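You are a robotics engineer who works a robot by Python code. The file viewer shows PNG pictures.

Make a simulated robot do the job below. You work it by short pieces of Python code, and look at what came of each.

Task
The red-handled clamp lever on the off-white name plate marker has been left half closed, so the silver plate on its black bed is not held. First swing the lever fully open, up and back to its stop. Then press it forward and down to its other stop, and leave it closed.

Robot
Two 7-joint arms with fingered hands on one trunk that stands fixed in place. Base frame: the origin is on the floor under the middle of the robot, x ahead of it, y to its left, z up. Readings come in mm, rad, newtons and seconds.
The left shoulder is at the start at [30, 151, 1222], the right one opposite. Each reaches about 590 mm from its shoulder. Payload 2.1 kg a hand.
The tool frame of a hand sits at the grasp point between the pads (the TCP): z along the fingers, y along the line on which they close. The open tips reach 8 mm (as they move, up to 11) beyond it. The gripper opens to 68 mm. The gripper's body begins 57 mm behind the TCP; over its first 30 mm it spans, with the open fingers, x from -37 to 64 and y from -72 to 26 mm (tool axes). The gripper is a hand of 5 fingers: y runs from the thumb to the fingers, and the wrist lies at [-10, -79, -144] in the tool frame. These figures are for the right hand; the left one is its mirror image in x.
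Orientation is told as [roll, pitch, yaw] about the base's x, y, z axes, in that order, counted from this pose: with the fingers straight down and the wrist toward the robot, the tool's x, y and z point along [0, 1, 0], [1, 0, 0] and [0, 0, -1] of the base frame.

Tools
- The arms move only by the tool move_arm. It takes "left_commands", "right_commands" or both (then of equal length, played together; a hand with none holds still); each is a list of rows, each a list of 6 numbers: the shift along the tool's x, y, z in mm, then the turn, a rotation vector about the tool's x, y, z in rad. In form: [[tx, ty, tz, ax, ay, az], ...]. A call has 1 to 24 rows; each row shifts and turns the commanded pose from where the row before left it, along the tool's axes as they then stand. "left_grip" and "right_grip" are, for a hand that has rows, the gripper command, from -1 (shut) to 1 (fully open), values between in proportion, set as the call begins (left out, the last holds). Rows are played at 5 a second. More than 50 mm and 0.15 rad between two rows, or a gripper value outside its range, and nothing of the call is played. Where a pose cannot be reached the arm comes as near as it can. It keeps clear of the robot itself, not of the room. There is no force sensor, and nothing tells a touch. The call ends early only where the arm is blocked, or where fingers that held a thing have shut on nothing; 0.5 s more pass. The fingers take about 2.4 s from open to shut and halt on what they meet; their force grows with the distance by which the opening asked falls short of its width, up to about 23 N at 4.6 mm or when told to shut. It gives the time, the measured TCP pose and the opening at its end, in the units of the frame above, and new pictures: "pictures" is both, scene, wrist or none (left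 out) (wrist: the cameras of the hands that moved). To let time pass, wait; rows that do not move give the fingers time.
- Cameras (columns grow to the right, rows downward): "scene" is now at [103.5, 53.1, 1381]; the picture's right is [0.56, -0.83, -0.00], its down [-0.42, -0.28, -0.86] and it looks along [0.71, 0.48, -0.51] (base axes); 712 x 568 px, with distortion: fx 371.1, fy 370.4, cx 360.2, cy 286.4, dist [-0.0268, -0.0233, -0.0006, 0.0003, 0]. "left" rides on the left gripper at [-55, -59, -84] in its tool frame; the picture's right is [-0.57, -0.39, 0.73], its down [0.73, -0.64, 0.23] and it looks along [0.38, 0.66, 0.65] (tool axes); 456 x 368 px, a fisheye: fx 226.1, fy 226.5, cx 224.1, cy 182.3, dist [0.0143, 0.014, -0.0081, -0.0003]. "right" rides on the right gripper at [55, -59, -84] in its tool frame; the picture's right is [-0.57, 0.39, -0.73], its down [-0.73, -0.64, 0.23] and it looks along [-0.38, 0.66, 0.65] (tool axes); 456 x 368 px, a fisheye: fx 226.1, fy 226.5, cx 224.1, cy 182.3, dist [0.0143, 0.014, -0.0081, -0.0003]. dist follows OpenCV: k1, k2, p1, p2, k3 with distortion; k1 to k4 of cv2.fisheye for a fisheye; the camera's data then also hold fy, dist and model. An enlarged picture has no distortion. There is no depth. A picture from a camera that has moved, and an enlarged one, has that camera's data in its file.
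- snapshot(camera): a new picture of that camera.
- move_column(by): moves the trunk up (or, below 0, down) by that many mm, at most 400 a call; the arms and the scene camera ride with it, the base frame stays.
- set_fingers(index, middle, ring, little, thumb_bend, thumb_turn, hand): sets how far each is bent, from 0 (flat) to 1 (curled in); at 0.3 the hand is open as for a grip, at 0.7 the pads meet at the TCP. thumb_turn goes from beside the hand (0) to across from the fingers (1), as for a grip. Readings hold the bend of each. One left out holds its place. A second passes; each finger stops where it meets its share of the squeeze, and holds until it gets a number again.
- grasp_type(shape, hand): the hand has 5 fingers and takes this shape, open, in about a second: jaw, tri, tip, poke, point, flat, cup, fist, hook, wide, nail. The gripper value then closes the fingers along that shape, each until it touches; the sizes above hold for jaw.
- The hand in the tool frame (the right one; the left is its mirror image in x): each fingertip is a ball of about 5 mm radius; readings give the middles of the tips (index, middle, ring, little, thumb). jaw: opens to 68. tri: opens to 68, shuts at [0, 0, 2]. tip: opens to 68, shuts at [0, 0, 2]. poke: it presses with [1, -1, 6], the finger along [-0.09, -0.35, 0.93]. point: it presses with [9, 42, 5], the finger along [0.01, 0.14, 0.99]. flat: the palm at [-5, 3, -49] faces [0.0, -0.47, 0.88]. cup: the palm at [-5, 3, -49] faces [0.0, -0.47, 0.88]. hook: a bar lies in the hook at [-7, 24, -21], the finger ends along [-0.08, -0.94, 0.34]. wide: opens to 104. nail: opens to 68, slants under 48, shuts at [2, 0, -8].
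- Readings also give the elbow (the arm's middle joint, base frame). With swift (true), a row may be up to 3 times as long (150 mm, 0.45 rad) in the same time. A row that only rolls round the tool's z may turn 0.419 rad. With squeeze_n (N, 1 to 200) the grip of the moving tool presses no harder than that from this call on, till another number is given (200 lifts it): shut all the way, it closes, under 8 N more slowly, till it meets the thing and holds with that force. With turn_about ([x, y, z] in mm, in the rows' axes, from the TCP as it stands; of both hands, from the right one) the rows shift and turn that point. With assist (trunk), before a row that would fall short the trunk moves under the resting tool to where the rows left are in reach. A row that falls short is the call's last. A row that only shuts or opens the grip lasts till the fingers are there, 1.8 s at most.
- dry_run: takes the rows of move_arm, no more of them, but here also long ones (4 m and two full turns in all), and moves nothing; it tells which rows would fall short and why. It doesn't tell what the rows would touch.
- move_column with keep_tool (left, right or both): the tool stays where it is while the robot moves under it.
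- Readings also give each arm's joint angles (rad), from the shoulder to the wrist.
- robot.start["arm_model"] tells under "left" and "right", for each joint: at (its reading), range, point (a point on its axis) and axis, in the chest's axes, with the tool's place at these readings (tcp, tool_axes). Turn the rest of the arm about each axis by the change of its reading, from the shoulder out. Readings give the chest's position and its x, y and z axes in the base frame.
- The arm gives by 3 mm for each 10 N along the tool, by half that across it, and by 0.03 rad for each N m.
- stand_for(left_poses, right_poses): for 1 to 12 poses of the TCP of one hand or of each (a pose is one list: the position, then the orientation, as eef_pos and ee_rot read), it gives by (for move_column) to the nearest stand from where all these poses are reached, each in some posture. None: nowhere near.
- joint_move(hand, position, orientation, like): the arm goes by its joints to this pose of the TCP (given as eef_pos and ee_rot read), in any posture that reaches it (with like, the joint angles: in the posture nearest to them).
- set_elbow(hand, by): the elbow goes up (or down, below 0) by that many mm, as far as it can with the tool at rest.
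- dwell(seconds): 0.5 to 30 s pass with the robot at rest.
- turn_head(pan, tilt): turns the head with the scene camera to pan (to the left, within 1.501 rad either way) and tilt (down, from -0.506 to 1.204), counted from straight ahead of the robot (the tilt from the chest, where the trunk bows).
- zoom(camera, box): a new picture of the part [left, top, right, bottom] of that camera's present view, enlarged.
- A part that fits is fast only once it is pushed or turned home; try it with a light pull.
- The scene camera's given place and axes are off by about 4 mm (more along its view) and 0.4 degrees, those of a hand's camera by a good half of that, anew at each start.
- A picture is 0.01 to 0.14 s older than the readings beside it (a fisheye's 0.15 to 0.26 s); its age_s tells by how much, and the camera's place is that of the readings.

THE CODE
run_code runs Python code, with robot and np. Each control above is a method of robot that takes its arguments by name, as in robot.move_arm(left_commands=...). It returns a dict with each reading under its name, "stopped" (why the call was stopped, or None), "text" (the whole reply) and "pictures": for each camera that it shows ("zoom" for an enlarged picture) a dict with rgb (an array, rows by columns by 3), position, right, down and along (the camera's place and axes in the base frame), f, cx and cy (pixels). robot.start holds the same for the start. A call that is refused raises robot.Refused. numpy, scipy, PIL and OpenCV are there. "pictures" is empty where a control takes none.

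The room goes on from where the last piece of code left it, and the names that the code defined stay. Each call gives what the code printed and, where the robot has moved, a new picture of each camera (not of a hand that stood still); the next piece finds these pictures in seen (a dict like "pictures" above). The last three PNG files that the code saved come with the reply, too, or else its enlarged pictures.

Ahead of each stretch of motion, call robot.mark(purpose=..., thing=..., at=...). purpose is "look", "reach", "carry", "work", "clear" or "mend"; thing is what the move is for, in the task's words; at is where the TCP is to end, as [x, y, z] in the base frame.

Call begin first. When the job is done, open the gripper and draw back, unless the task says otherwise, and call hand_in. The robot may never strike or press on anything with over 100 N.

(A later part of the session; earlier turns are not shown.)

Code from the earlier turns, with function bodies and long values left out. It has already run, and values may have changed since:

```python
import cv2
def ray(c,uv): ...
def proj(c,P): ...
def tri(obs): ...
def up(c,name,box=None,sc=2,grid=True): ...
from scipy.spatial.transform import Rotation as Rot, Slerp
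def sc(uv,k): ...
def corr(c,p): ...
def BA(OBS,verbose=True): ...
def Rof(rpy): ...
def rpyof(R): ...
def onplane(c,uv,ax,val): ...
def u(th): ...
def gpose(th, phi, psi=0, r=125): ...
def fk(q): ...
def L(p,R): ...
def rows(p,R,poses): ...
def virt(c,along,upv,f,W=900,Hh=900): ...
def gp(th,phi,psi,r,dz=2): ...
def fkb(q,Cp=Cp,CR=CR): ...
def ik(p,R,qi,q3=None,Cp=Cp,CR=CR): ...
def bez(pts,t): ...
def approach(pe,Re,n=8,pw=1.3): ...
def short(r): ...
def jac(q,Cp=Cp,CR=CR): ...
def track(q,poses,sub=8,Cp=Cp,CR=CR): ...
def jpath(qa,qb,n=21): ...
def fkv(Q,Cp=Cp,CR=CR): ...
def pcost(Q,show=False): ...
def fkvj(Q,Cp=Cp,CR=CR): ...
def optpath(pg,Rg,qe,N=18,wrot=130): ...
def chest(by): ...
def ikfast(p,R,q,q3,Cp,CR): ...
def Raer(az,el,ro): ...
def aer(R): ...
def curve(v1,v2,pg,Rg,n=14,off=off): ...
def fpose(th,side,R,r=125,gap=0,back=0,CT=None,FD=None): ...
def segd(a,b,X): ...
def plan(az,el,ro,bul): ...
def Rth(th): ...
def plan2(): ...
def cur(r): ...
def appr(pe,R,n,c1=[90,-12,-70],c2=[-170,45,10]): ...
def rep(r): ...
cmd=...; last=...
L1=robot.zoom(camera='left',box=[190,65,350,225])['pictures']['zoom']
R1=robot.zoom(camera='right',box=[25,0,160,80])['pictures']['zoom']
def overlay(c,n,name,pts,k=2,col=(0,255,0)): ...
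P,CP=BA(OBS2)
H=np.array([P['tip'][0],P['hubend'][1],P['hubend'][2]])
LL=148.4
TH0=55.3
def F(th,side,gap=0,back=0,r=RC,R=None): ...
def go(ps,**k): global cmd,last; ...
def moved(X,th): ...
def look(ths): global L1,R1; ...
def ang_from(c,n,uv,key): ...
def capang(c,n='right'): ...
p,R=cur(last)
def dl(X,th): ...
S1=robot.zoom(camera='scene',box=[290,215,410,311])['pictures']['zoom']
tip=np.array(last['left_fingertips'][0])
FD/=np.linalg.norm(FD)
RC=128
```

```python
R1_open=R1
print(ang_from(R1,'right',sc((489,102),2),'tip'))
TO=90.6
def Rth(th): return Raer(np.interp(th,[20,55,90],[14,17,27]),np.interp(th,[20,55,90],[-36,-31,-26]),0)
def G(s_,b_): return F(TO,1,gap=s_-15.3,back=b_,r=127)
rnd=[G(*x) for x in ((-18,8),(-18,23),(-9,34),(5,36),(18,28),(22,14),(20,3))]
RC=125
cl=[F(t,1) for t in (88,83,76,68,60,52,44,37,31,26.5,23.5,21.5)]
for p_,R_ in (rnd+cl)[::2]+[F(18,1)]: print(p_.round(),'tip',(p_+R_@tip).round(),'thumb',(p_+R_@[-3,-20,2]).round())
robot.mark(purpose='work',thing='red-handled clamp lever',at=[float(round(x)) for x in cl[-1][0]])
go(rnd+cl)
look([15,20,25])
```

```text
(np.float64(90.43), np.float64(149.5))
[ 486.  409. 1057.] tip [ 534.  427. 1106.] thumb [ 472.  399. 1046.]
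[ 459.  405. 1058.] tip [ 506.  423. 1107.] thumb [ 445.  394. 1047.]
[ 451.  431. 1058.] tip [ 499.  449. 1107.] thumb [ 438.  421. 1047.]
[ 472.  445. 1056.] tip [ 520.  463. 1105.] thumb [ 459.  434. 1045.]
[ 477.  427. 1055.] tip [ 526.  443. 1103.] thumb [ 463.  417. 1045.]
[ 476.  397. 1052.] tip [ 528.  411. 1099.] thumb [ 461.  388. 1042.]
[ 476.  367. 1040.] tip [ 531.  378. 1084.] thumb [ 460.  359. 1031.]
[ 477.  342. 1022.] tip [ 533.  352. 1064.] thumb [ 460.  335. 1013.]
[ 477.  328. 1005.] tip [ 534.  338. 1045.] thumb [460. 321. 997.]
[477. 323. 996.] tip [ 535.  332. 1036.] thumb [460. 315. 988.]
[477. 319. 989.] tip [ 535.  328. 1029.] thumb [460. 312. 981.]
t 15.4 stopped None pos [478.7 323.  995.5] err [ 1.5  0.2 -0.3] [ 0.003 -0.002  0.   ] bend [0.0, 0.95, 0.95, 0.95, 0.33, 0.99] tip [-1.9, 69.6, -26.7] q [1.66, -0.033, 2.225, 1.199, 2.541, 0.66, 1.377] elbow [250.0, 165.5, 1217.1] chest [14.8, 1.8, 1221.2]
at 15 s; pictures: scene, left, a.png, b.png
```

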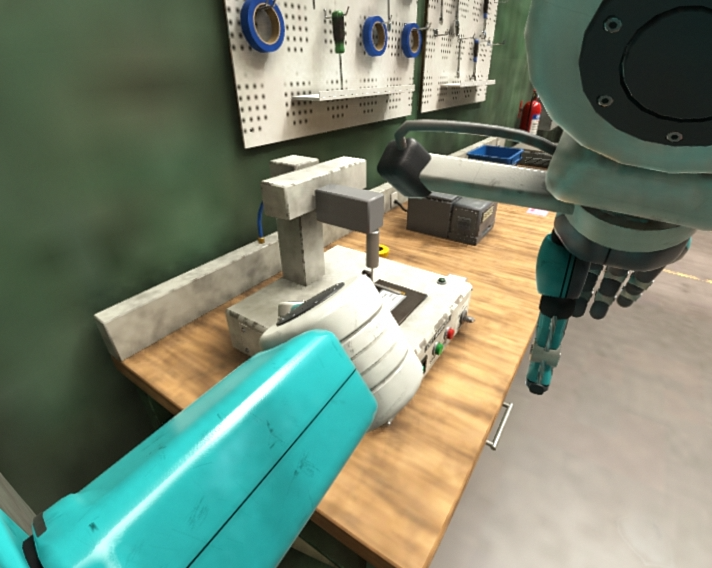

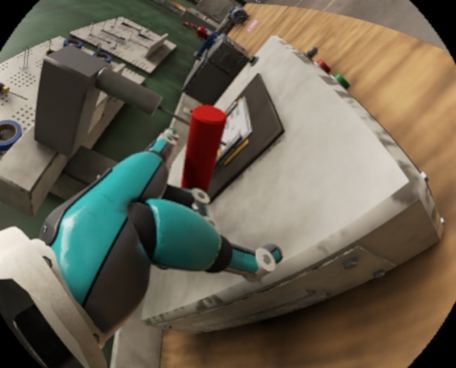

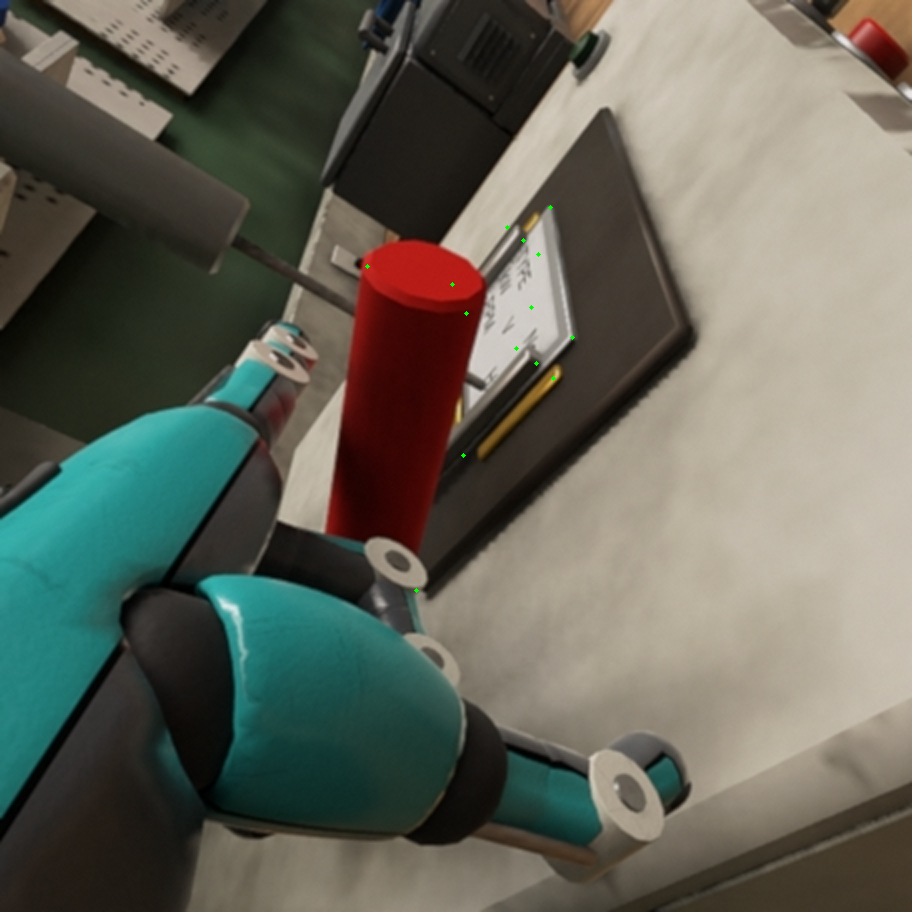

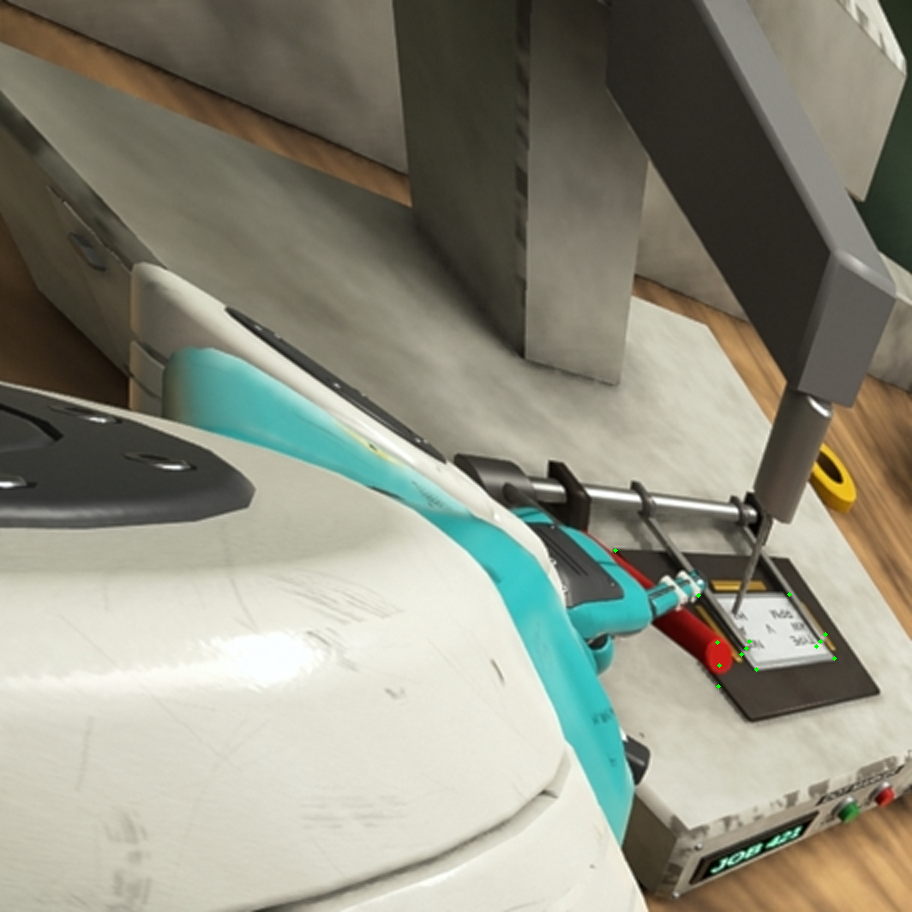

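```python
print(ang_from(R1,'right',sc((718,656),2),'tip'),ang_from(L1,'left',sc((422,271),2),'tip'),ang_from(L1,'left',sc((531,357),2),'fing1'))
p,R=cur(last);tipn=np.array(last['left_fingertips'][0]);kn=np.array([-7,22,-48.])
for k in (0,.15,.25,.35,.5): print(k,dl(p+R@(tipn+(kn-tipn)*k),21.8))
print('mPIP',dl(p+R@[6,18,-21],21.8),'thumb',p+R@last['left_fingertips'][4])
A1=robot.zoom(camera='right',box=[85,5,150,60])['pictures']['zoom'];A2=robot.zoom(camera='left',box=[195,85,285,175])['pictures']['zoom']
up(A1,'a.png');up(A2,'b.png')
```

```text
(np.float64(22.01), np.float64(148.2)) (np.float64(21.86), np.float64(149.3)) (np.float64(21.55), np.float64(92.7))
0 (np.float64(25.0), np.float64(119.9))
0.15 (np.float64(21.3), np.float64(122.7))
0.25 (np.float64(19.9), np.float64(124.6))
0.35 (np.float64(19.8), np.float64(126.4))
0.5 (np.float64(21.7), np.float64(129.2))
mPIP (np.float64(33.0), np.float64(115.7)) thumb [458.219 314.153 986.2  ]
at 15 s; pictures: a.png, b.png
```

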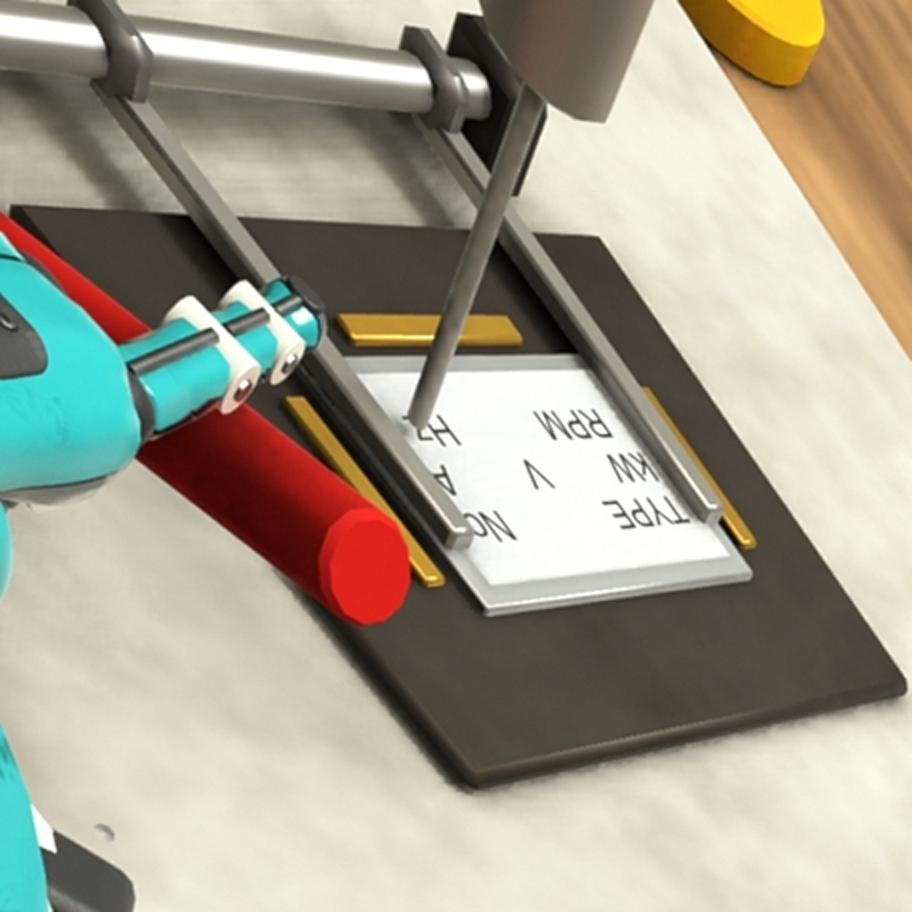

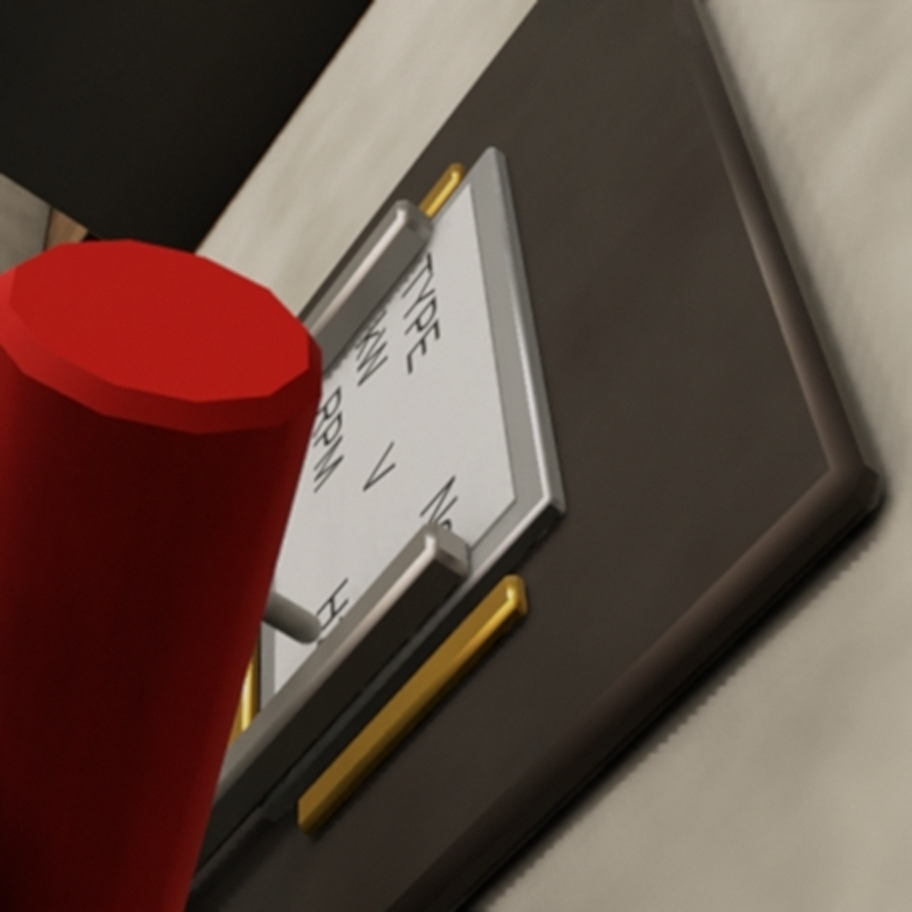

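```python
robot.mark(purpose='work',thing='red-handled clamp lever',at=[float(round(x)) for x in F(17.2,1)[0]])
go([F(19.2,1),F(17.2,1)])
B1=robot.zoom(camera='right',box=[85,5,150,60])['pictures']['zoom'];B2=robot.zoom(camera='left',box=[150,70,290,210])['pictures']['zoom']
def capc(c,n):
    im=c['rgb'].astype(int);m=((im[...,0]>150)&(im[...,0]>3*im[...,1])).astype(np.uint8)
    k,lab,st,ce=cv2.connectedComponentsWithStats(m);uv=ce[1+np.argmax(st[1:,4])];return uv,ang_from(c,n,uv,'tip')
print(capc(A1,'right'),capc(B1,'right'))
p,R=cur(last);tipn=np.array(last['left_fingertips'][0]);print([dl(p+R@(tipn+(kn-tipn)*k),21.8) for k in (.25,.35,.5)])
up(B1,'a.png');up(B2,'b.png')
```

```text
t 16.2 stopped None pos [478.  318.6 988.6] err [ 0.5 -0.1  1.1] [ 0.    -0.001  0.004] bend [0.0, 0.95, 0.95, 0.95, 0.33, 0.99] tip [-0.6, 71.0, -29.1] q [1.639, -0.037, 2.232, 1.182, 2.552, 0.646, 1.379] elbow [250.0, 166.5, 1212.2] chest [14.5, 1.8, 1221.2]
(array([172.816, 266.549]), (np.float64(23.39), np.float64(145.1))) (array([177.761, 272.115]), (np.float64(23.14), np.float64(146.8)))
[(np.float64(14.1), np.float64(125.5)), (np.float64(13.7), np.float64(127.4)), (np.float64(16.2), np.float64(130.3))]
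at 16 s; pictures: scene, left, a.png, b.png
```

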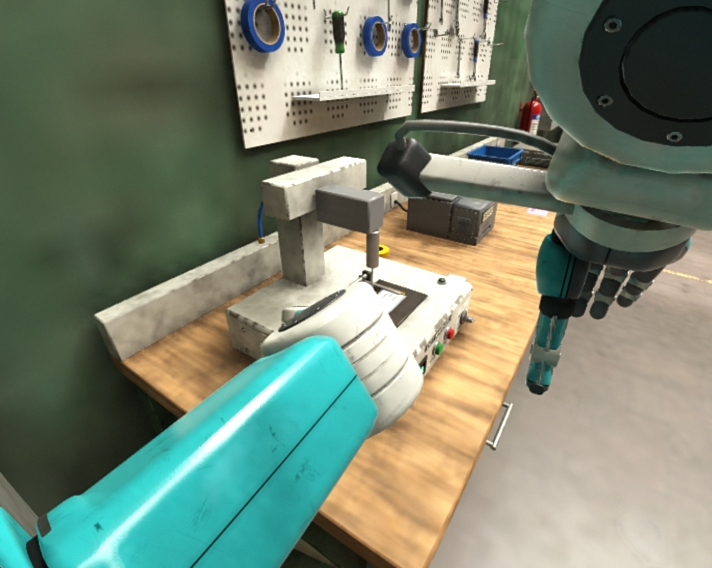

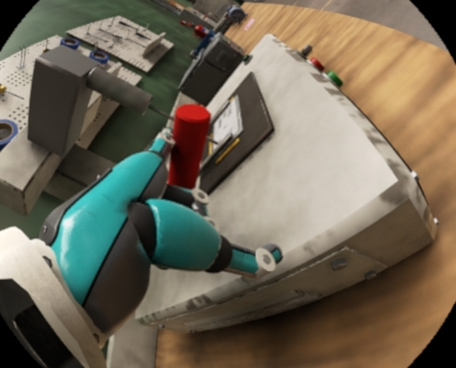

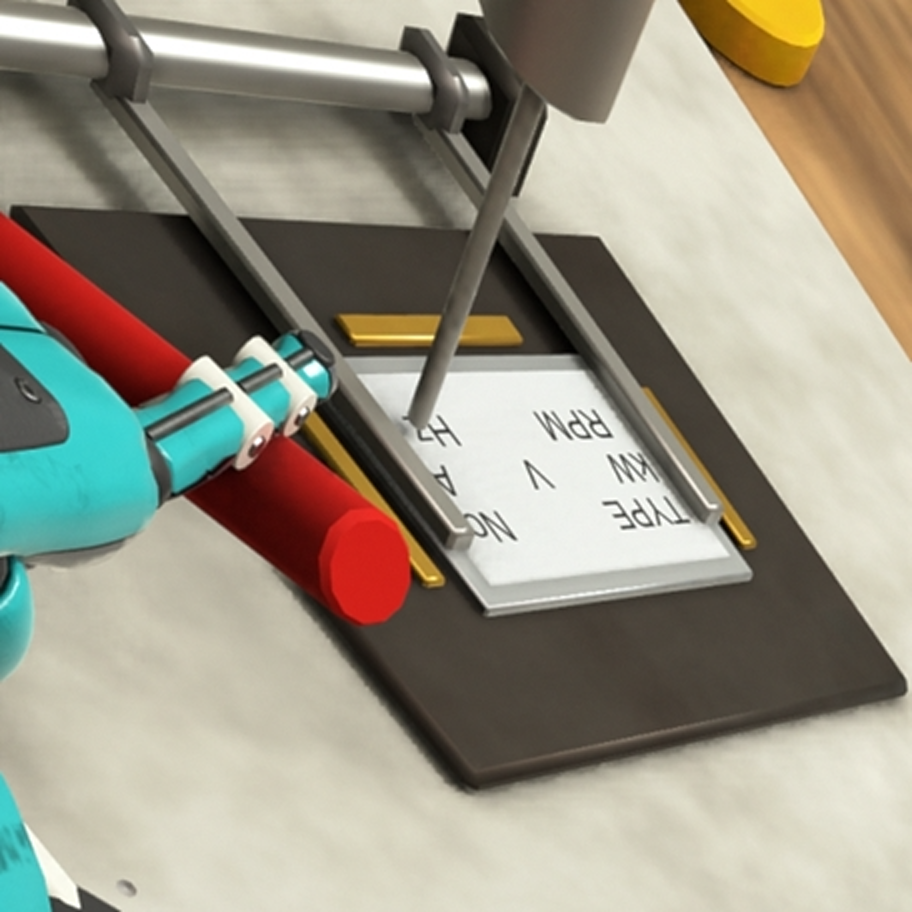

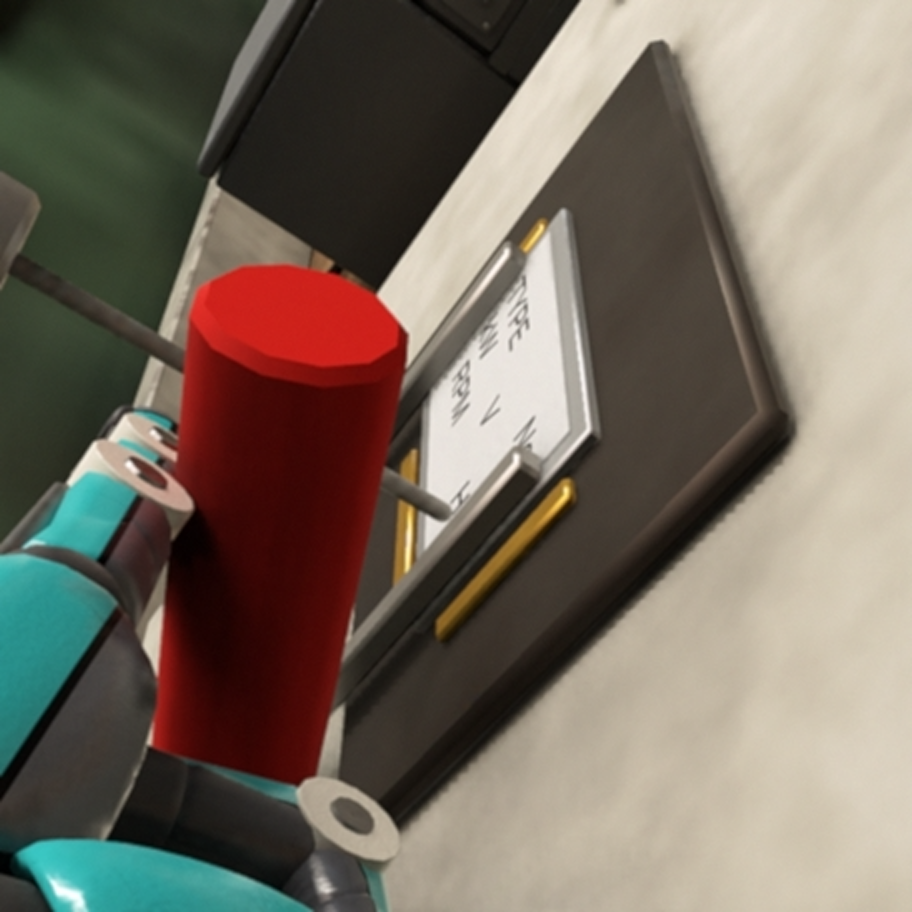

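```python
p0,Rc=cmd
robot.mark(purpose='clear',thing='red-handled clamp lever',at=[float(round(x)) for x in p0+[-150,50,68]])
go([(p0+np.array(d),Rc) for d in ([-3,3,12],[-18,9,26],[-42,17,38],[-66,25,46])])
if last['stopped'] is None and np.linalg.norm(cur(last)[0]-p0)>70:
    go([(p0+np.array(d),Rc) for d in ([-80,29,50],[-98,35,55],[-116,40,60],[-131,45,64],[-143,48,66],[-150,50,68])],left_grip=1)
print(last['left_grip_width'],last['left_shape'],last['left_fingertips'])
C1=robot.zoom(camera='right',box=[85,5,150,60])['pictures']['zoom'];C2=robot.zoom(camera='left',box=[130,50,310,220])['pictures']['zoom']
up(C1,'a.png');overlay(C2,'left','b.png',[moved(P['tip'],21.8)]+[P[k] for k in ('plateA','plateB','plateC','plateD','baseFL')])
```

```text
t 17.6 stopped None pos [ 411.9  343.  1035.1] err [ 0.4 -0.7  1.6] [-0.     0.001  0.002] bend [0.0, 0.95, 0.95, 0.95, 0.33, 0.99] tip [-1.2, 69.6, -29.4] q [1.927, -0.009, 2.276, 1.667, 2.496, 0.908, 1.112] elbow [245.0, 168.0, 1273.1] chest [14.4, 2.0, 1221.7]
t 19.8 stopped None pos [ 328.6  370.1 1057.1] err [1.1 1.4 1.6] [-0.     0.001  0.002] bend [0.31, 0.3, 0.3, 0.3, 0.33, 0.98] tip [-3.5, 38.5, 1.9] q [2.033, 0.082, 2.133, 2.002, 2.402, 1.236, 0.949] elbow [231.9, 190.0, 1297.4] chest [14.2, 3.1, 1222.7]
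63.4 jaw [[-3.5, 38.5, 1.9], [6.9, 39.2, 2.6], [18.1, 38.5, 0.9], [28.5, 36.8, -12.2], [0.1, -38.9, 0.6]]
at 20 s; pictures: scene, left, a.png, b.png
```

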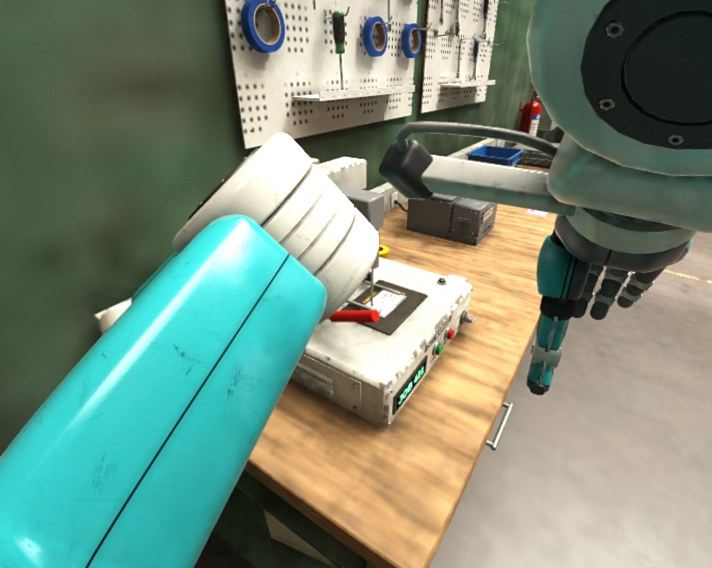

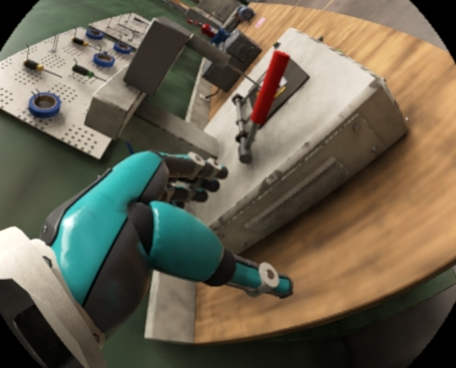

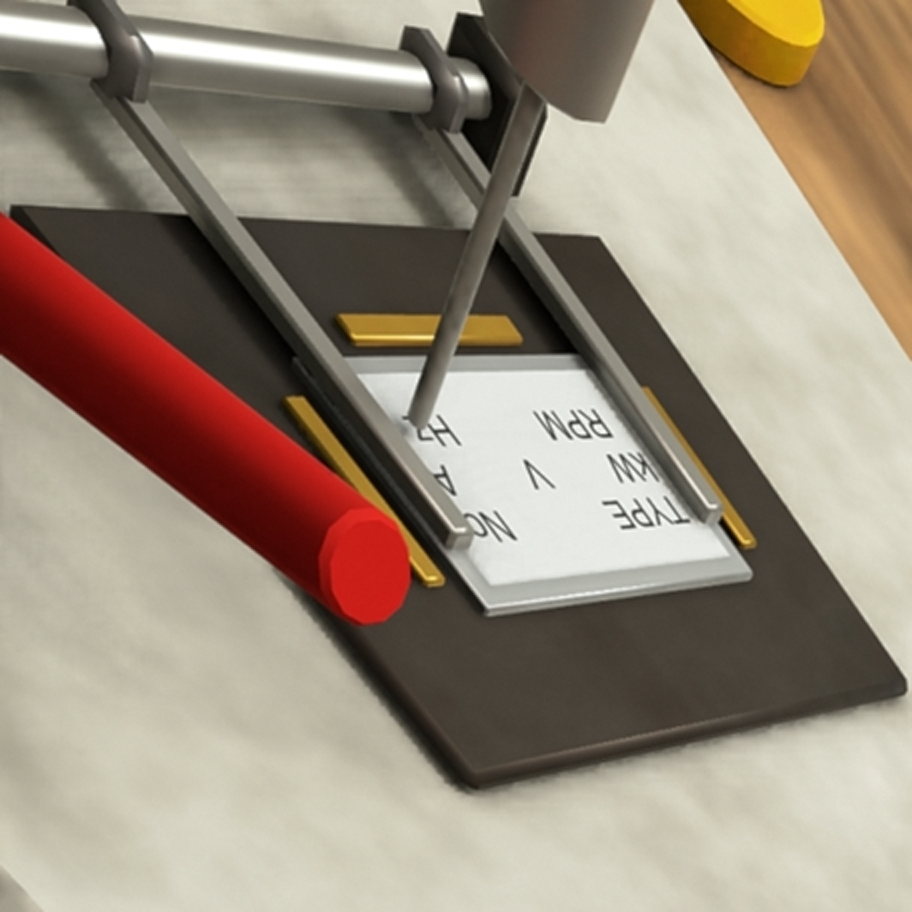

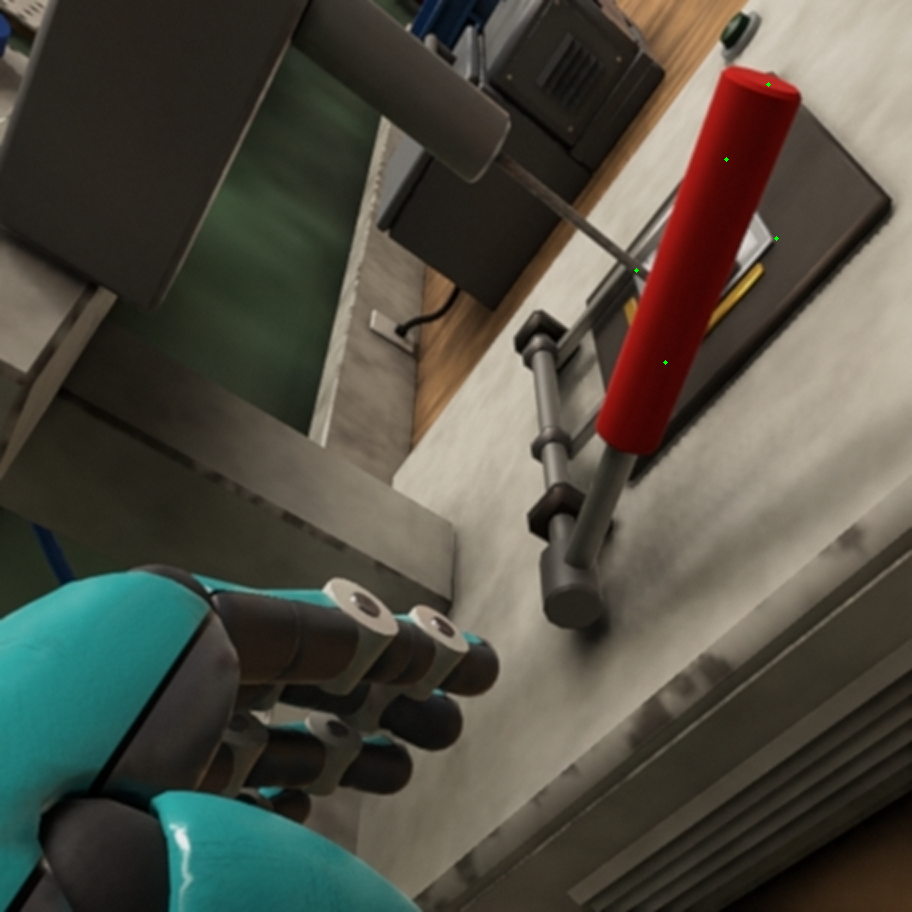

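Request:
hand_in()

```text
Handed in.
```

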